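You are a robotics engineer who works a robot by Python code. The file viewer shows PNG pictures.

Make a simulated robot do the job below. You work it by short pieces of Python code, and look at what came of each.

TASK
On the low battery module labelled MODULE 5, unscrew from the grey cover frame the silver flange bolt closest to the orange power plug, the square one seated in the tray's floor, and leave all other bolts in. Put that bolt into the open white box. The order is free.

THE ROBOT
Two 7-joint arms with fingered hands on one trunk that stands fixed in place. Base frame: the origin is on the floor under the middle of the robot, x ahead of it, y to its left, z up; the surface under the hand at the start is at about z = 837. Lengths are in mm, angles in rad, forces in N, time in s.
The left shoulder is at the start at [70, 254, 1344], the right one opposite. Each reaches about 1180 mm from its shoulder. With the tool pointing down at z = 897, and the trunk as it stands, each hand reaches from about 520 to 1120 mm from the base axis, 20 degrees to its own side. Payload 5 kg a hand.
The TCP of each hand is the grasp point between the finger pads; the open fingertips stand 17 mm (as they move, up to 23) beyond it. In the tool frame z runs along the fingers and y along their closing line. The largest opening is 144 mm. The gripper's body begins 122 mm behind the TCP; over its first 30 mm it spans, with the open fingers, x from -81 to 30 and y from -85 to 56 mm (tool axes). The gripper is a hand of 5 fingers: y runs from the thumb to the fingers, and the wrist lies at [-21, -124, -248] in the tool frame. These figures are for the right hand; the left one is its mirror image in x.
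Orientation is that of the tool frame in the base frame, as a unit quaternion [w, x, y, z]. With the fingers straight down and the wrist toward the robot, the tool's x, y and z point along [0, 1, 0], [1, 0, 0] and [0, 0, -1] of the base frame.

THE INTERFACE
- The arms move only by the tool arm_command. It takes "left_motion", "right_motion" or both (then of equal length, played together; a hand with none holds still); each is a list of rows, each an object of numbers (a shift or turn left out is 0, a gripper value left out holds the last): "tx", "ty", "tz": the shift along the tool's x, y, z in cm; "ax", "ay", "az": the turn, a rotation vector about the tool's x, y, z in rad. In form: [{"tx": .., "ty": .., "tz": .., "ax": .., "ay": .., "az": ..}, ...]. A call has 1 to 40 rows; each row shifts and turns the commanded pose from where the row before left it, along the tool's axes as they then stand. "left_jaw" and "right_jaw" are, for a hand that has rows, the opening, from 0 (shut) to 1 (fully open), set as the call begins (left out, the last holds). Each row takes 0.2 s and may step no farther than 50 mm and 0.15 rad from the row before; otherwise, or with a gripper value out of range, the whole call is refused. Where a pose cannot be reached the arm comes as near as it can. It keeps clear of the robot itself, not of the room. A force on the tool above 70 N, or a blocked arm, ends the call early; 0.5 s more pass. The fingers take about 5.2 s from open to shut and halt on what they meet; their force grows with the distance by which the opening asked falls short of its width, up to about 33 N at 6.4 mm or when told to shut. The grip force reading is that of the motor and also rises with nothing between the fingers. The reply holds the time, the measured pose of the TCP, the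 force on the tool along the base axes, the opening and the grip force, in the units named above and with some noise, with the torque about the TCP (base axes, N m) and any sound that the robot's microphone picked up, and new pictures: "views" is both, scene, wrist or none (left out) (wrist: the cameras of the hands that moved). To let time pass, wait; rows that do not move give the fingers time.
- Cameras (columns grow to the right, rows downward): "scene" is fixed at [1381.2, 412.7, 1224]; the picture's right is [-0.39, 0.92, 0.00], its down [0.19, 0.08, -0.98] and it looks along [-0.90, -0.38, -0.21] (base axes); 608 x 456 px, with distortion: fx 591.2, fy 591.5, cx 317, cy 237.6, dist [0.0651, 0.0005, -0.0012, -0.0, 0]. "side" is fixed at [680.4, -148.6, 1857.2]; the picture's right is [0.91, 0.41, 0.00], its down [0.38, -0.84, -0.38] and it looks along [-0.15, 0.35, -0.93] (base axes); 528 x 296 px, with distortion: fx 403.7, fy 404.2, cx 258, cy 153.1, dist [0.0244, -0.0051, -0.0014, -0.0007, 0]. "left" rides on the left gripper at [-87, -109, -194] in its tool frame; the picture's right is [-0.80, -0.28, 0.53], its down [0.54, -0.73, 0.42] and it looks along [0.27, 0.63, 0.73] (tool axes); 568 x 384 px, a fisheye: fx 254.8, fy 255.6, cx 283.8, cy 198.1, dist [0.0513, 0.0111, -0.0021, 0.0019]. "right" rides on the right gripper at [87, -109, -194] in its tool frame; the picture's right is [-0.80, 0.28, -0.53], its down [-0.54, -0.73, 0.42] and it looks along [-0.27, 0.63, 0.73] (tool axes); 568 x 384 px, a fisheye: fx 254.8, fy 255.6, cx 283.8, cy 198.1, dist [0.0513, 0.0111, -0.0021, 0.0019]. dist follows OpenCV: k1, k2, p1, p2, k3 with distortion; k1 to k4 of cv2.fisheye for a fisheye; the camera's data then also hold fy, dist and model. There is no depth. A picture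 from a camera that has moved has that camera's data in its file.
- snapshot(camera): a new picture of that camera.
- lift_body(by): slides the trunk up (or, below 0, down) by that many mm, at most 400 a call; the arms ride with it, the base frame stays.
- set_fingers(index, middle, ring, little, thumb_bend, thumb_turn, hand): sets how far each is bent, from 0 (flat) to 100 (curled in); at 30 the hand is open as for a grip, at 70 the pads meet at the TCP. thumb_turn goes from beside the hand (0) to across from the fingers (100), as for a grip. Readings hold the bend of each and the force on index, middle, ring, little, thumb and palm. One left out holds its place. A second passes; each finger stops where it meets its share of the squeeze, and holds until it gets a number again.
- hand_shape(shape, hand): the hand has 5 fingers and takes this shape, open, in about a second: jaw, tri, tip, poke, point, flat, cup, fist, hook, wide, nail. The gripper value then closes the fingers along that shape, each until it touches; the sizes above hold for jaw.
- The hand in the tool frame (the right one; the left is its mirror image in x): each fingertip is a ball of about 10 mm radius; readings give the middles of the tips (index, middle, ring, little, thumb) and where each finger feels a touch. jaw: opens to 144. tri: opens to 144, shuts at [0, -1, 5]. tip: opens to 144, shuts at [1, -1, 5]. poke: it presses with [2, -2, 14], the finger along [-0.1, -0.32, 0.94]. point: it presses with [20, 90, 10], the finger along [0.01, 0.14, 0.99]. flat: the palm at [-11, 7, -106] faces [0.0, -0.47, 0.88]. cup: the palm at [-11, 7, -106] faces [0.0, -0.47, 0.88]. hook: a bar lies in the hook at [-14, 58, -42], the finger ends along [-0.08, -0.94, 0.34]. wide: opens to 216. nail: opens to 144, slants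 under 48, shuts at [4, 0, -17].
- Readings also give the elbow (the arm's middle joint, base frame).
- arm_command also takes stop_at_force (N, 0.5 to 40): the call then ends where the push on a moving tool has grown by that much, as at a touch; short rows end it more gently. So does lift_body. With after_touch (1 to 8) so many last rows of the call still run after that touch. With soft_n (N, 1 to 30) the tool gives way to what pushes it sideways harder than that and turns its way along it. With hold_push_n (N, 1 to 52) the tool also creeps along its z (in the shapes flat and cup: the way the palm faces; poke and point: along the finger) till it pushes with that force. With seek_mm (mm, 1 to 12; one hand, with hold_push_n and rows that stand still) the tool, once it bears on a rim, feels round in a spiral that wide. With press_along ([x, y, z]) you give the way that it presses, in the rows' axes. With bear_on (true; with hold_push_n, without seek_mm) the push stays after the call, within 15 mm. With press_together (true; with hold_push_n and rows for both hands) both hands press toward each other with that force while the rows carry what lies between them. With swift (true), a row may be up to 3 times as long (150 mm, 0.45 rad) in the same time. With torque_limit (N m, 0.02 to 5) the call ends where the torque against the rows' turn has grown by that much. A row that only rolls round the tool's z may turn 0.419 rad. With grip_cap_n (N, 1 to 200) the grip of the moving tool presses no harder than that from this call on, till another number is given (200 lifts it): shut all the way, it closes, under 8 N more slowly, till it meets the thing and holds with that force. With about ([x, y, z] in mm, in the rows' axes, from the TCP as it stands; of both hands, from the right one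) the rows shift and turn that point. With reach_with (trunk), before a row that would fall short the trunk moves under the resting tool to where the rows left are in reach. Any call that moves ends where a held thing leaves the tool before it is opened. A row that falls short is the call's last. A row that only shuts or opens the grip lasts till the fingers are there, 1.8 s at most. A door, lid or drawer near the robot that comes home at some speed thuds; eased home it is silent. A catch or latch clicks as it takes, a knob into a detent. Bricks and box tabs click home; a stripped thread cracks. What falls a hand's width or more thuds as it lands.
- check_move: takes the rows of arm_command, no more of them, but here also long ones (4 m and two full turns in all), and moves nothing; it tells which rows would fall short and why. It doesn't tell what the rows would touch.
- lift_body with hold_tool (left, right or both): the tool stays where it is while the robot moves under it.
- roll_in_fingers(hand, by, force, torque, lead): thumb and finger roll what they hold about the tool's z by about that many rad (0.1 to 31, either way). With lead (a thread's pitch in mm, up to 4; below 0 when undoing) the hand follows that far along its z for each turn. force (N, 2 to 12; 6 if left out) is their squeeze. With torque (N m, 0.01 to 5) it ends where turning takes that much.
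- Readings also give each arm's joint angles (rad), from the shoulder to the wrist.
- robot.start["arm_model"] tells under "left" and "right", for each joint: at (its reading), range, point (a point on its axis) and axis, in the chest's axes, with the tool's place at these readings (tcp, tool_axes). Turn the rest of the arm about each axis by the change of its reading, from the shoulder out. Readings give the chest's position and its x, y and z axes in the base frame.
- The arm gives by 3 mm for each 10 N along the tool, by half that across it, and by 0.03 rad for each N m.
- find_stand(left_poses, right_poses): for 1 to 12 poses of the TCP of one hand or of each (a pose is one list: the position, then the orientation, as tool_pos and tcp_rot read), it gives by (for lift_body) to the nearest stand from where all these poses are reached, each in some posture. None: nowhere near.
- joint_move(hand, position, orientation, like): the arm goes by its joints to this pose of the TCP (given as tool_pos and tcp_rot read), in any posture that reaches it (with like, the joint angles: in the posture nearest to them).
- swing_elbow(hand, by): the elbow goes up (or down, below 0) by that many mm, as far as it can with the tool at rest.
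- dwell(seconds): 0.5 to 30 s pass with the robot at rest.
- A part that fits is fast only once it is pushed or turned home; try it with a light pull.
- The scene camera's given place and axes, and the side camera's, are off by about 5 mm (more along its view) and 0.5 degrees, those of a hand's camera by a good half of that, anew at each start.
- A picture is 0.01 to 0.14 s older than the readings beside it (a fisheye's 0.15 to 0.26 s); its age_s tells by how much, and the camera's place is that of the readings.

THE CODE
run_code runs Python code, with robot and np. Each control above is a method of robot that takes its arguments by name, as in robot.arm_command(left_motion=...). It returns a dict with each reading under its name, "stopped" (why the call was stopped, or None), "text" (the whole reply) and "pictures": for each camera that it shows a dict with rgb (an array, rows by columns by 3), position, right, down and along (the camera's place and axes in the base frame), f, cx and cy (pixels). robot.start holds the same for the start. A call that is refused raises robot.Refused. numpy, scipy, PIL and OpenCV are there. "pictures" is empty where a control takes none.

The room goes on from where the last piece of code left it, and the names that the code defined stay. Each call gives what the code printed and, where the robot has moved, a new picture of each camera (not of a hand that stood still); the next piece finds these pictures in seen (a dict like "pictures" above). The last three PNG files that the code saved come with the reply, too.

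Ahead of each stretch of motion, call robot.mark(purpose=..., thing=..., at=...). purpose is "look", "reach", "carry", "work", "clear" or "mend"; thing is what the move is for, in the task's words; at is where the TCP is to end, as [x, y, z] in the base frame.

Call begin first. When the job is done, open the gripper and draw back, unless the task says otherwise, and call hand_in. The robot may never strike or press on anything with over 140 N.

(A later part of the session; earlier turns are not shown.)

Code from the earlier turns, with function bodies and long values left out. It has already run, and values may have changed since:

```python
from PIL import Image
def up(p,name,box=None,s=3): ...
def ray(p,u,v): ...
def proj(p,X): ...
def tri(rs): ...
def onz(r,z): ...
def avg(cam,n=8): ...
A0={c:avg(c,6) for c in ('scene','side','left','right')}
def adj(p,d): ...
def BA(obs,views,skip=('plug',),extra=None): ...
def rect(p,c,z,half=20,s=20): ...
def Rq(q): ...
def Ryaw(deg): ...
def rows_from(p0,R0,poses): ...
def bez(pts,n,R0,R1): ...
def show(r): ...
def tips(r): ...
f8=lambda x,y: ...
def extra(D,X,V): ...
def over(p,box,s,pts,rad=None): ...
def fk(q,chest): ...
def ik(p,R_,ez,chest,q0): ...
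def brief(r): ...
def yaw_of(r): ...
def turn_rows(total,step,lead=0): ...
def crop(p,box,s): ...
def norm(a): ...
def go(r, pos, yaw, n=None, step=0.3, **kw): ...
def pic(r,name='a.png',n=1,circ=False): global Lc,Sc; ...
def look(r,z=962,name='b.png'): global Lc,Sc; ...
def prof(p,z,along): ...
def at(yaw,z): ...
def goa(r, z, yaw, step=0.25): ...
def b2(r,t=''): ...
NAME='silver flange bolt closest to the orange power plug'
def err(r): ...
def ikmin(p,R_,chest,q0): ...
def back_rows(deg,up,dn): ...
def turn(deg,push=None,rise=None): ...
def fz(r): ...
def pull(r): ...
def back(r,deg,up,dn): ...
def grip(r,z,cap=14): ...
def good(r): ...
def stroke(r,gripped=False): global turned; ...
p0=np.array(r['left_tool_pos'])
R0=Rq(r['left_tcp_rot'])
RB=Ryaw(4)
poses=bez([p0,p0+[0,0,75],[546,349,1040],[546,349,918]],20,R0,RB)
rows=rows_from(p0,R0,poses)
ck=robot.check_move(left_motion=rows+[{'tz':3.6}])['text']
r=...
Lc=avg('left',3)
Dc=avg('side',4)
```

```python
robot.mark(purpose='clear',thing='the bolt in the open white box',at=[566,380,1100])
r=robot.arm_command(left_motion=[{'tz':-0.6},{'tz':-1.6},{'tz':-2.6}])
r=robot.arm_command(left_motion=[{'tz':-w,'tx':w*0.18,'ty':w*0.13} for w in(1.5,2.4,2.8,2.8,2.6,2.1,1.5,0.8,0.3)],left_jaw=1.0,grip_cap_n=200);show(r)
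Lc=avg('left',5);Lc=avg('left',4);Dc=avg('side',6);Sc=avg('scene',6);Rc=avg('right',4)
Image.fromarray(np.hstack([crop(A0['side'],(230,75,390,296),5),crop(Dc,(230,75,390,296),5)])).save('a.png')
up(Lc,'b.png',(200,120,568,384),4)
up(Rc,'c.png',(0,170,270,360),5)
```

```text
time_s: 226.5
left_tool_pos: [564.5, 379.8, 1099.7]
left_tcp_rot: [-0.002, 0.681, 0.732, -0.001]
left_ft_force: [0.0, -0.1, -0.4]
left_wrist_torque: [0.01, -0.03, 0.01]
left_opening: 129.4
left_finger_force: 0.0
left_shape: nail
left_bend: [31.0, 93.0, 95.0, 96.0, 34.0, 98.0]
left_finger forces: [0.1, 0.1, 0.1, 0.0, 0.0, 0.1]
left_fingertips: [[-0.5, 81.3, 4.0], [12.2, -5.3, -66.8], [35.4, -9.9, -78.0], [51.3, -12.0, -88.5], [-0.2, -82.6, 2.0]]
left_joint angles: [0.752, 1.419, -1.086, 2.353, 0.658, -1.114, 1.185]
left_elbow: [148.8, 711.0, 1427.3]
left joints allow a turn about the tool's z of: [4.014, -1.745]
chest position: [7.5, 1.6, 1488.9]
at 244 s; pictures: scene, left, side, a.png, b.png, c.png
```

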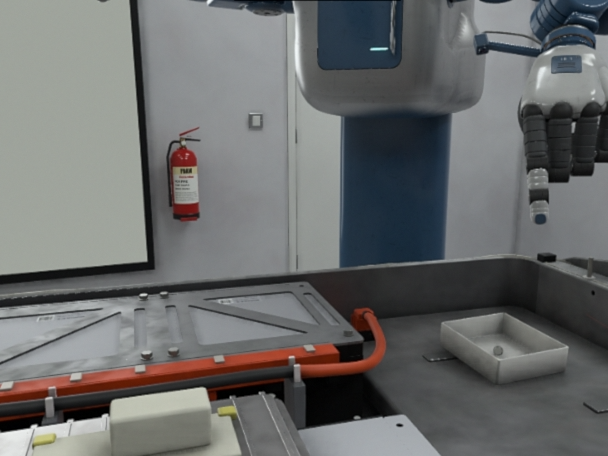

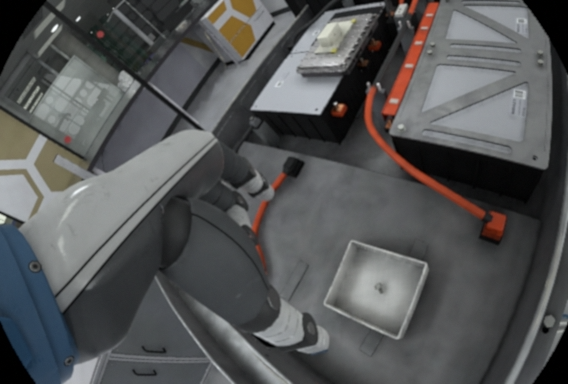

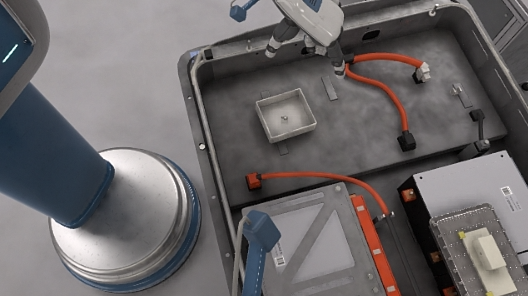

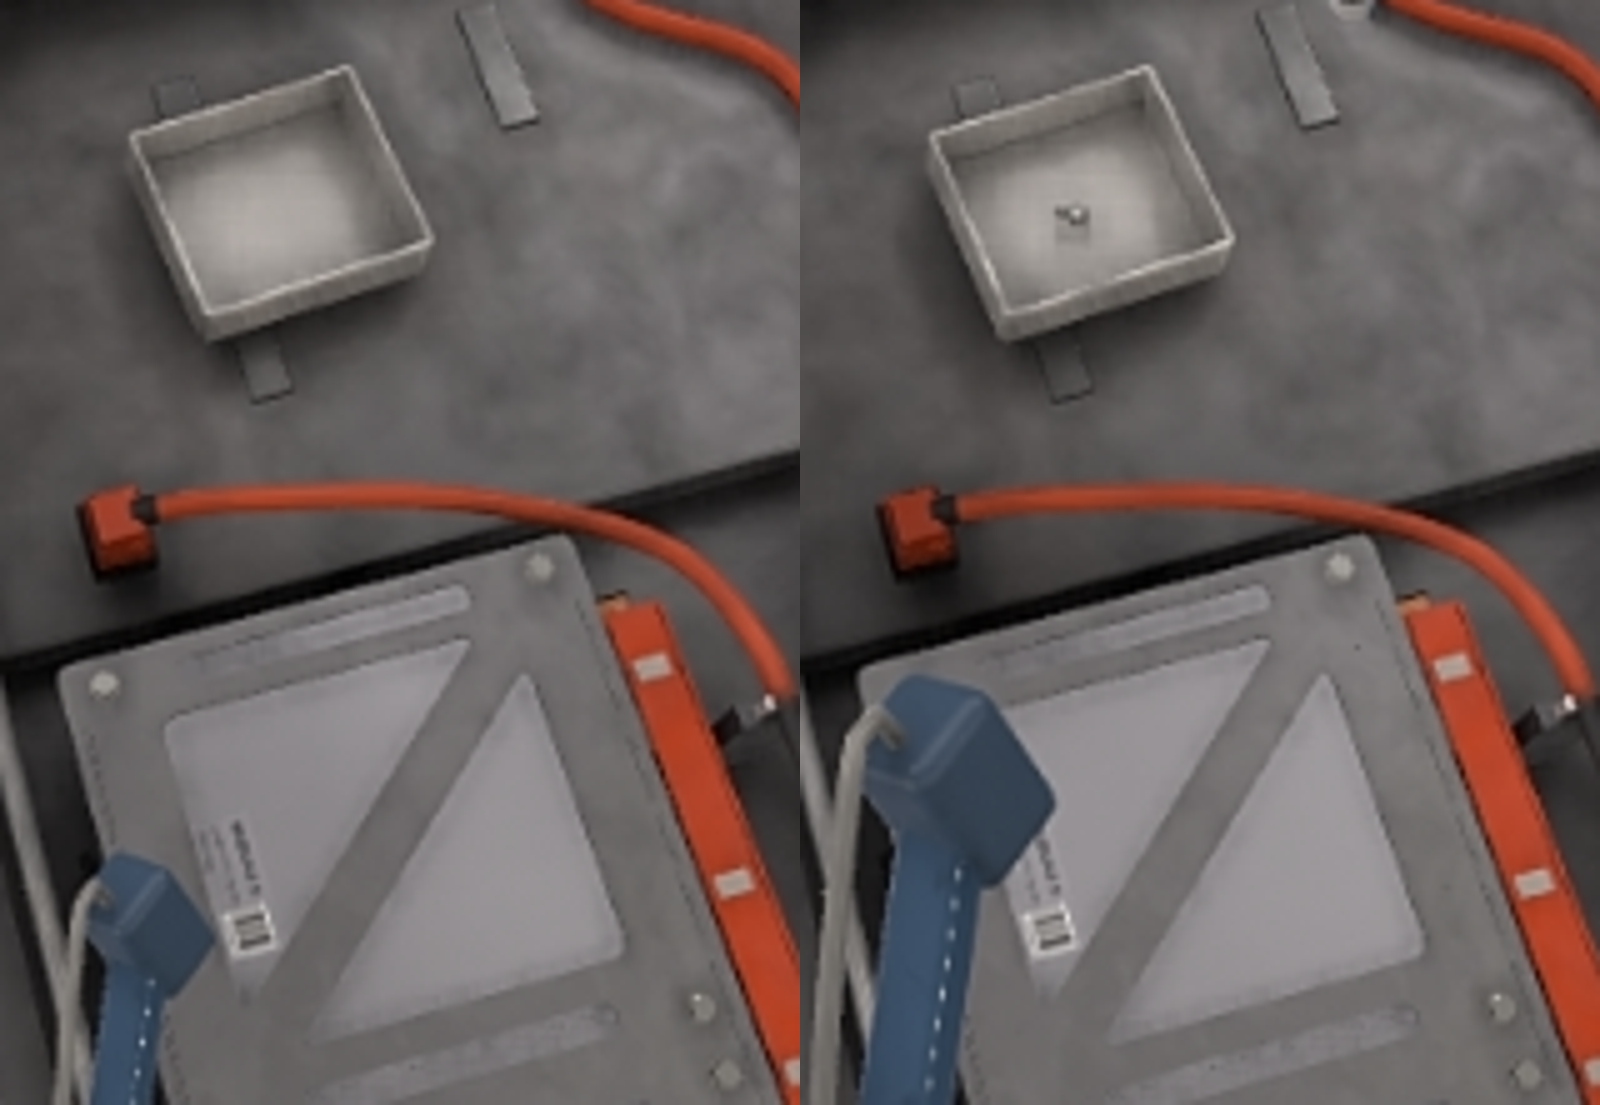

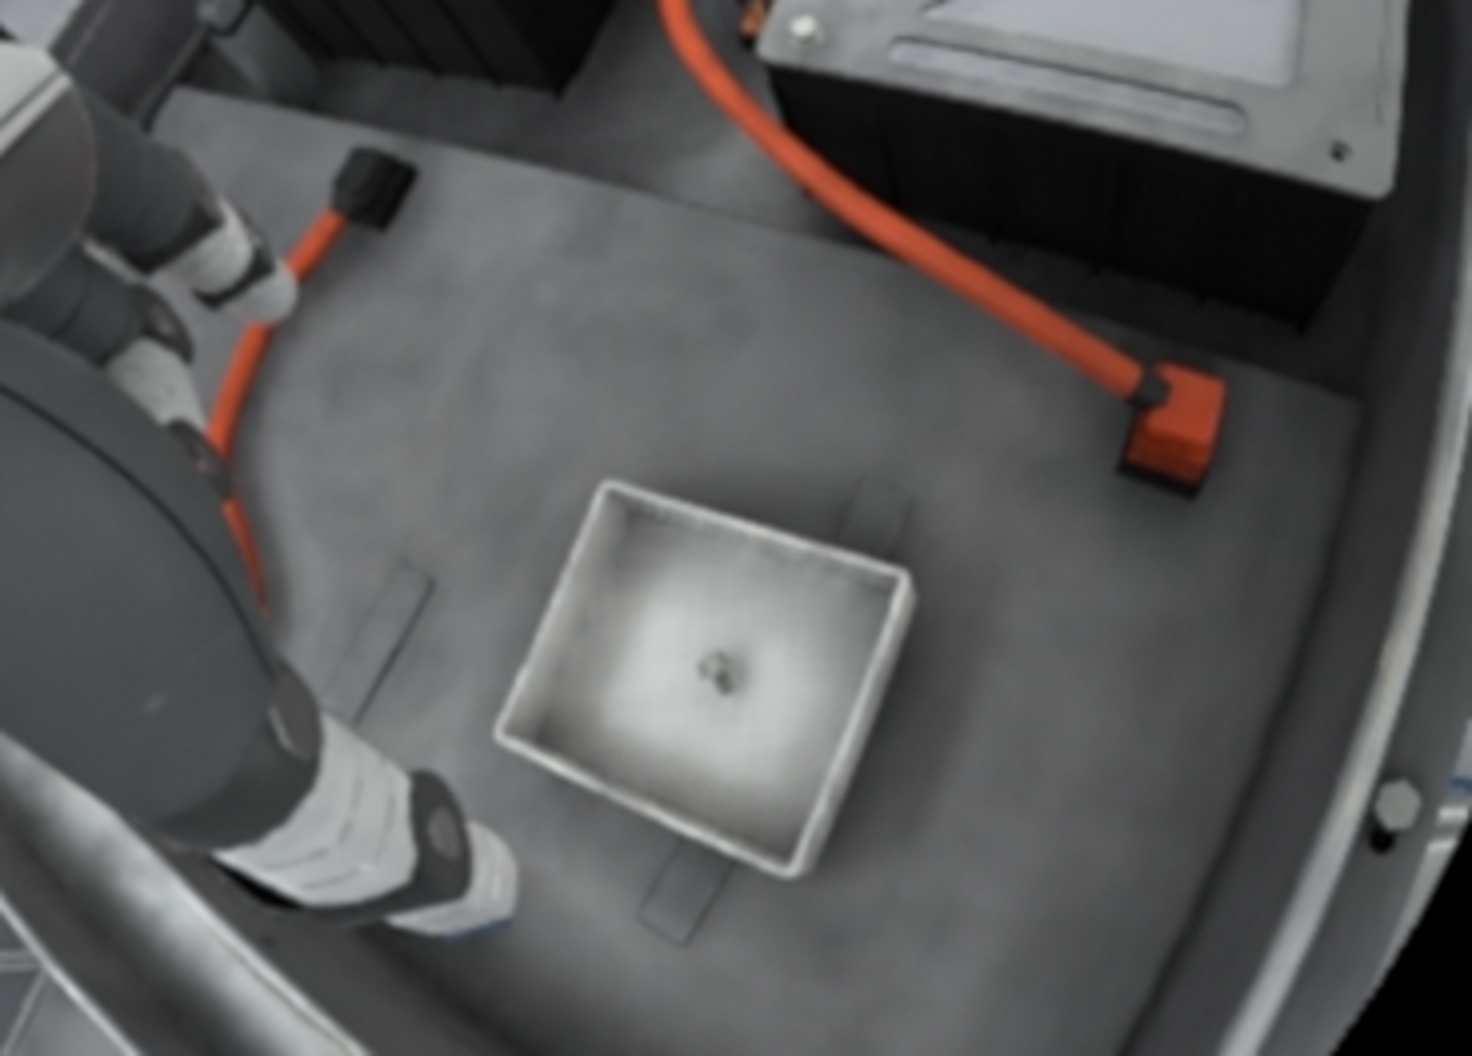

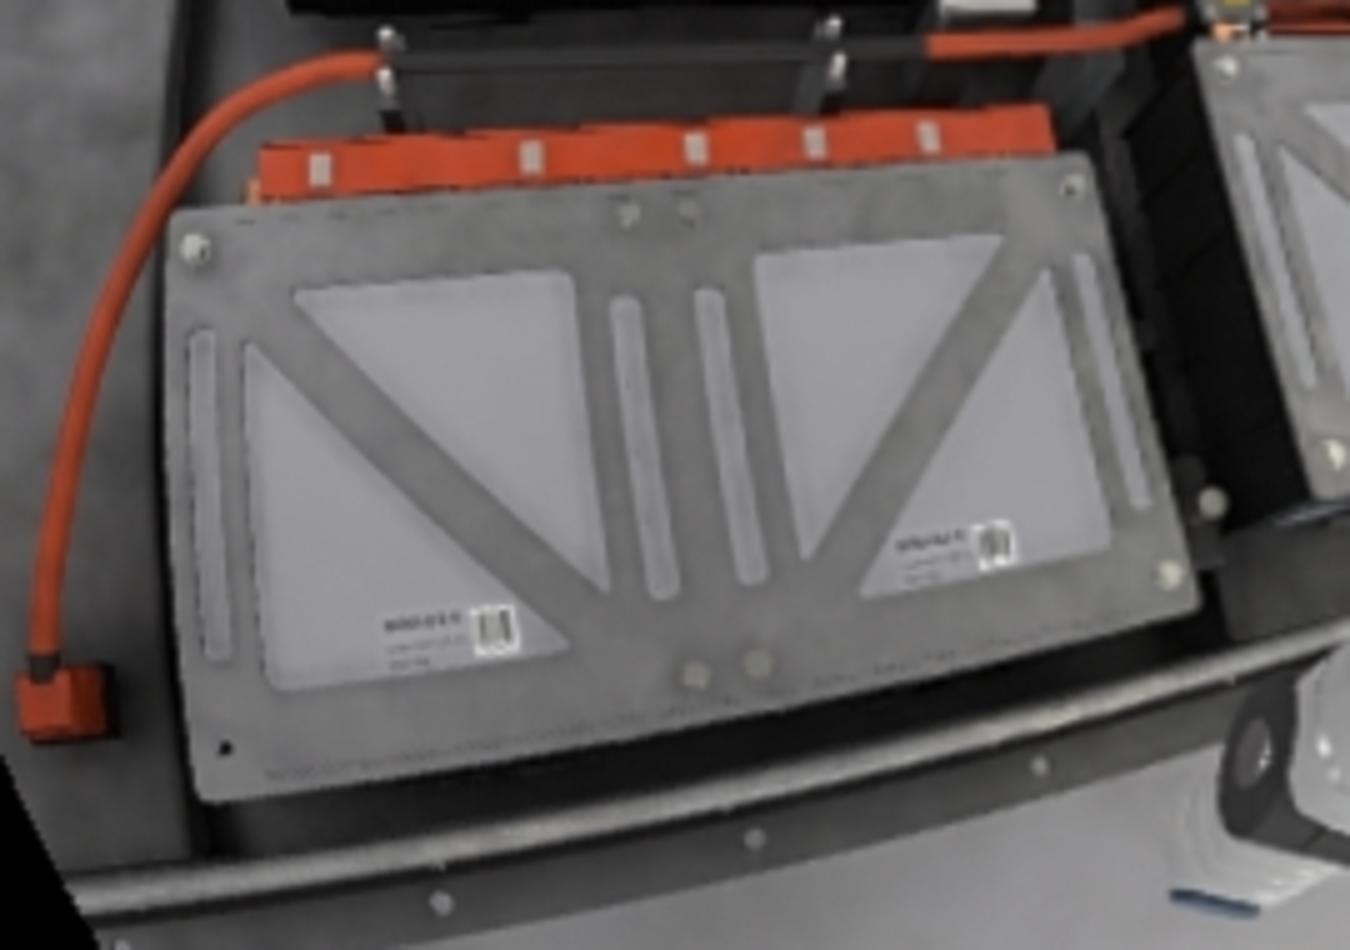

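Request:
hand_in()

```text
Handed in.
```

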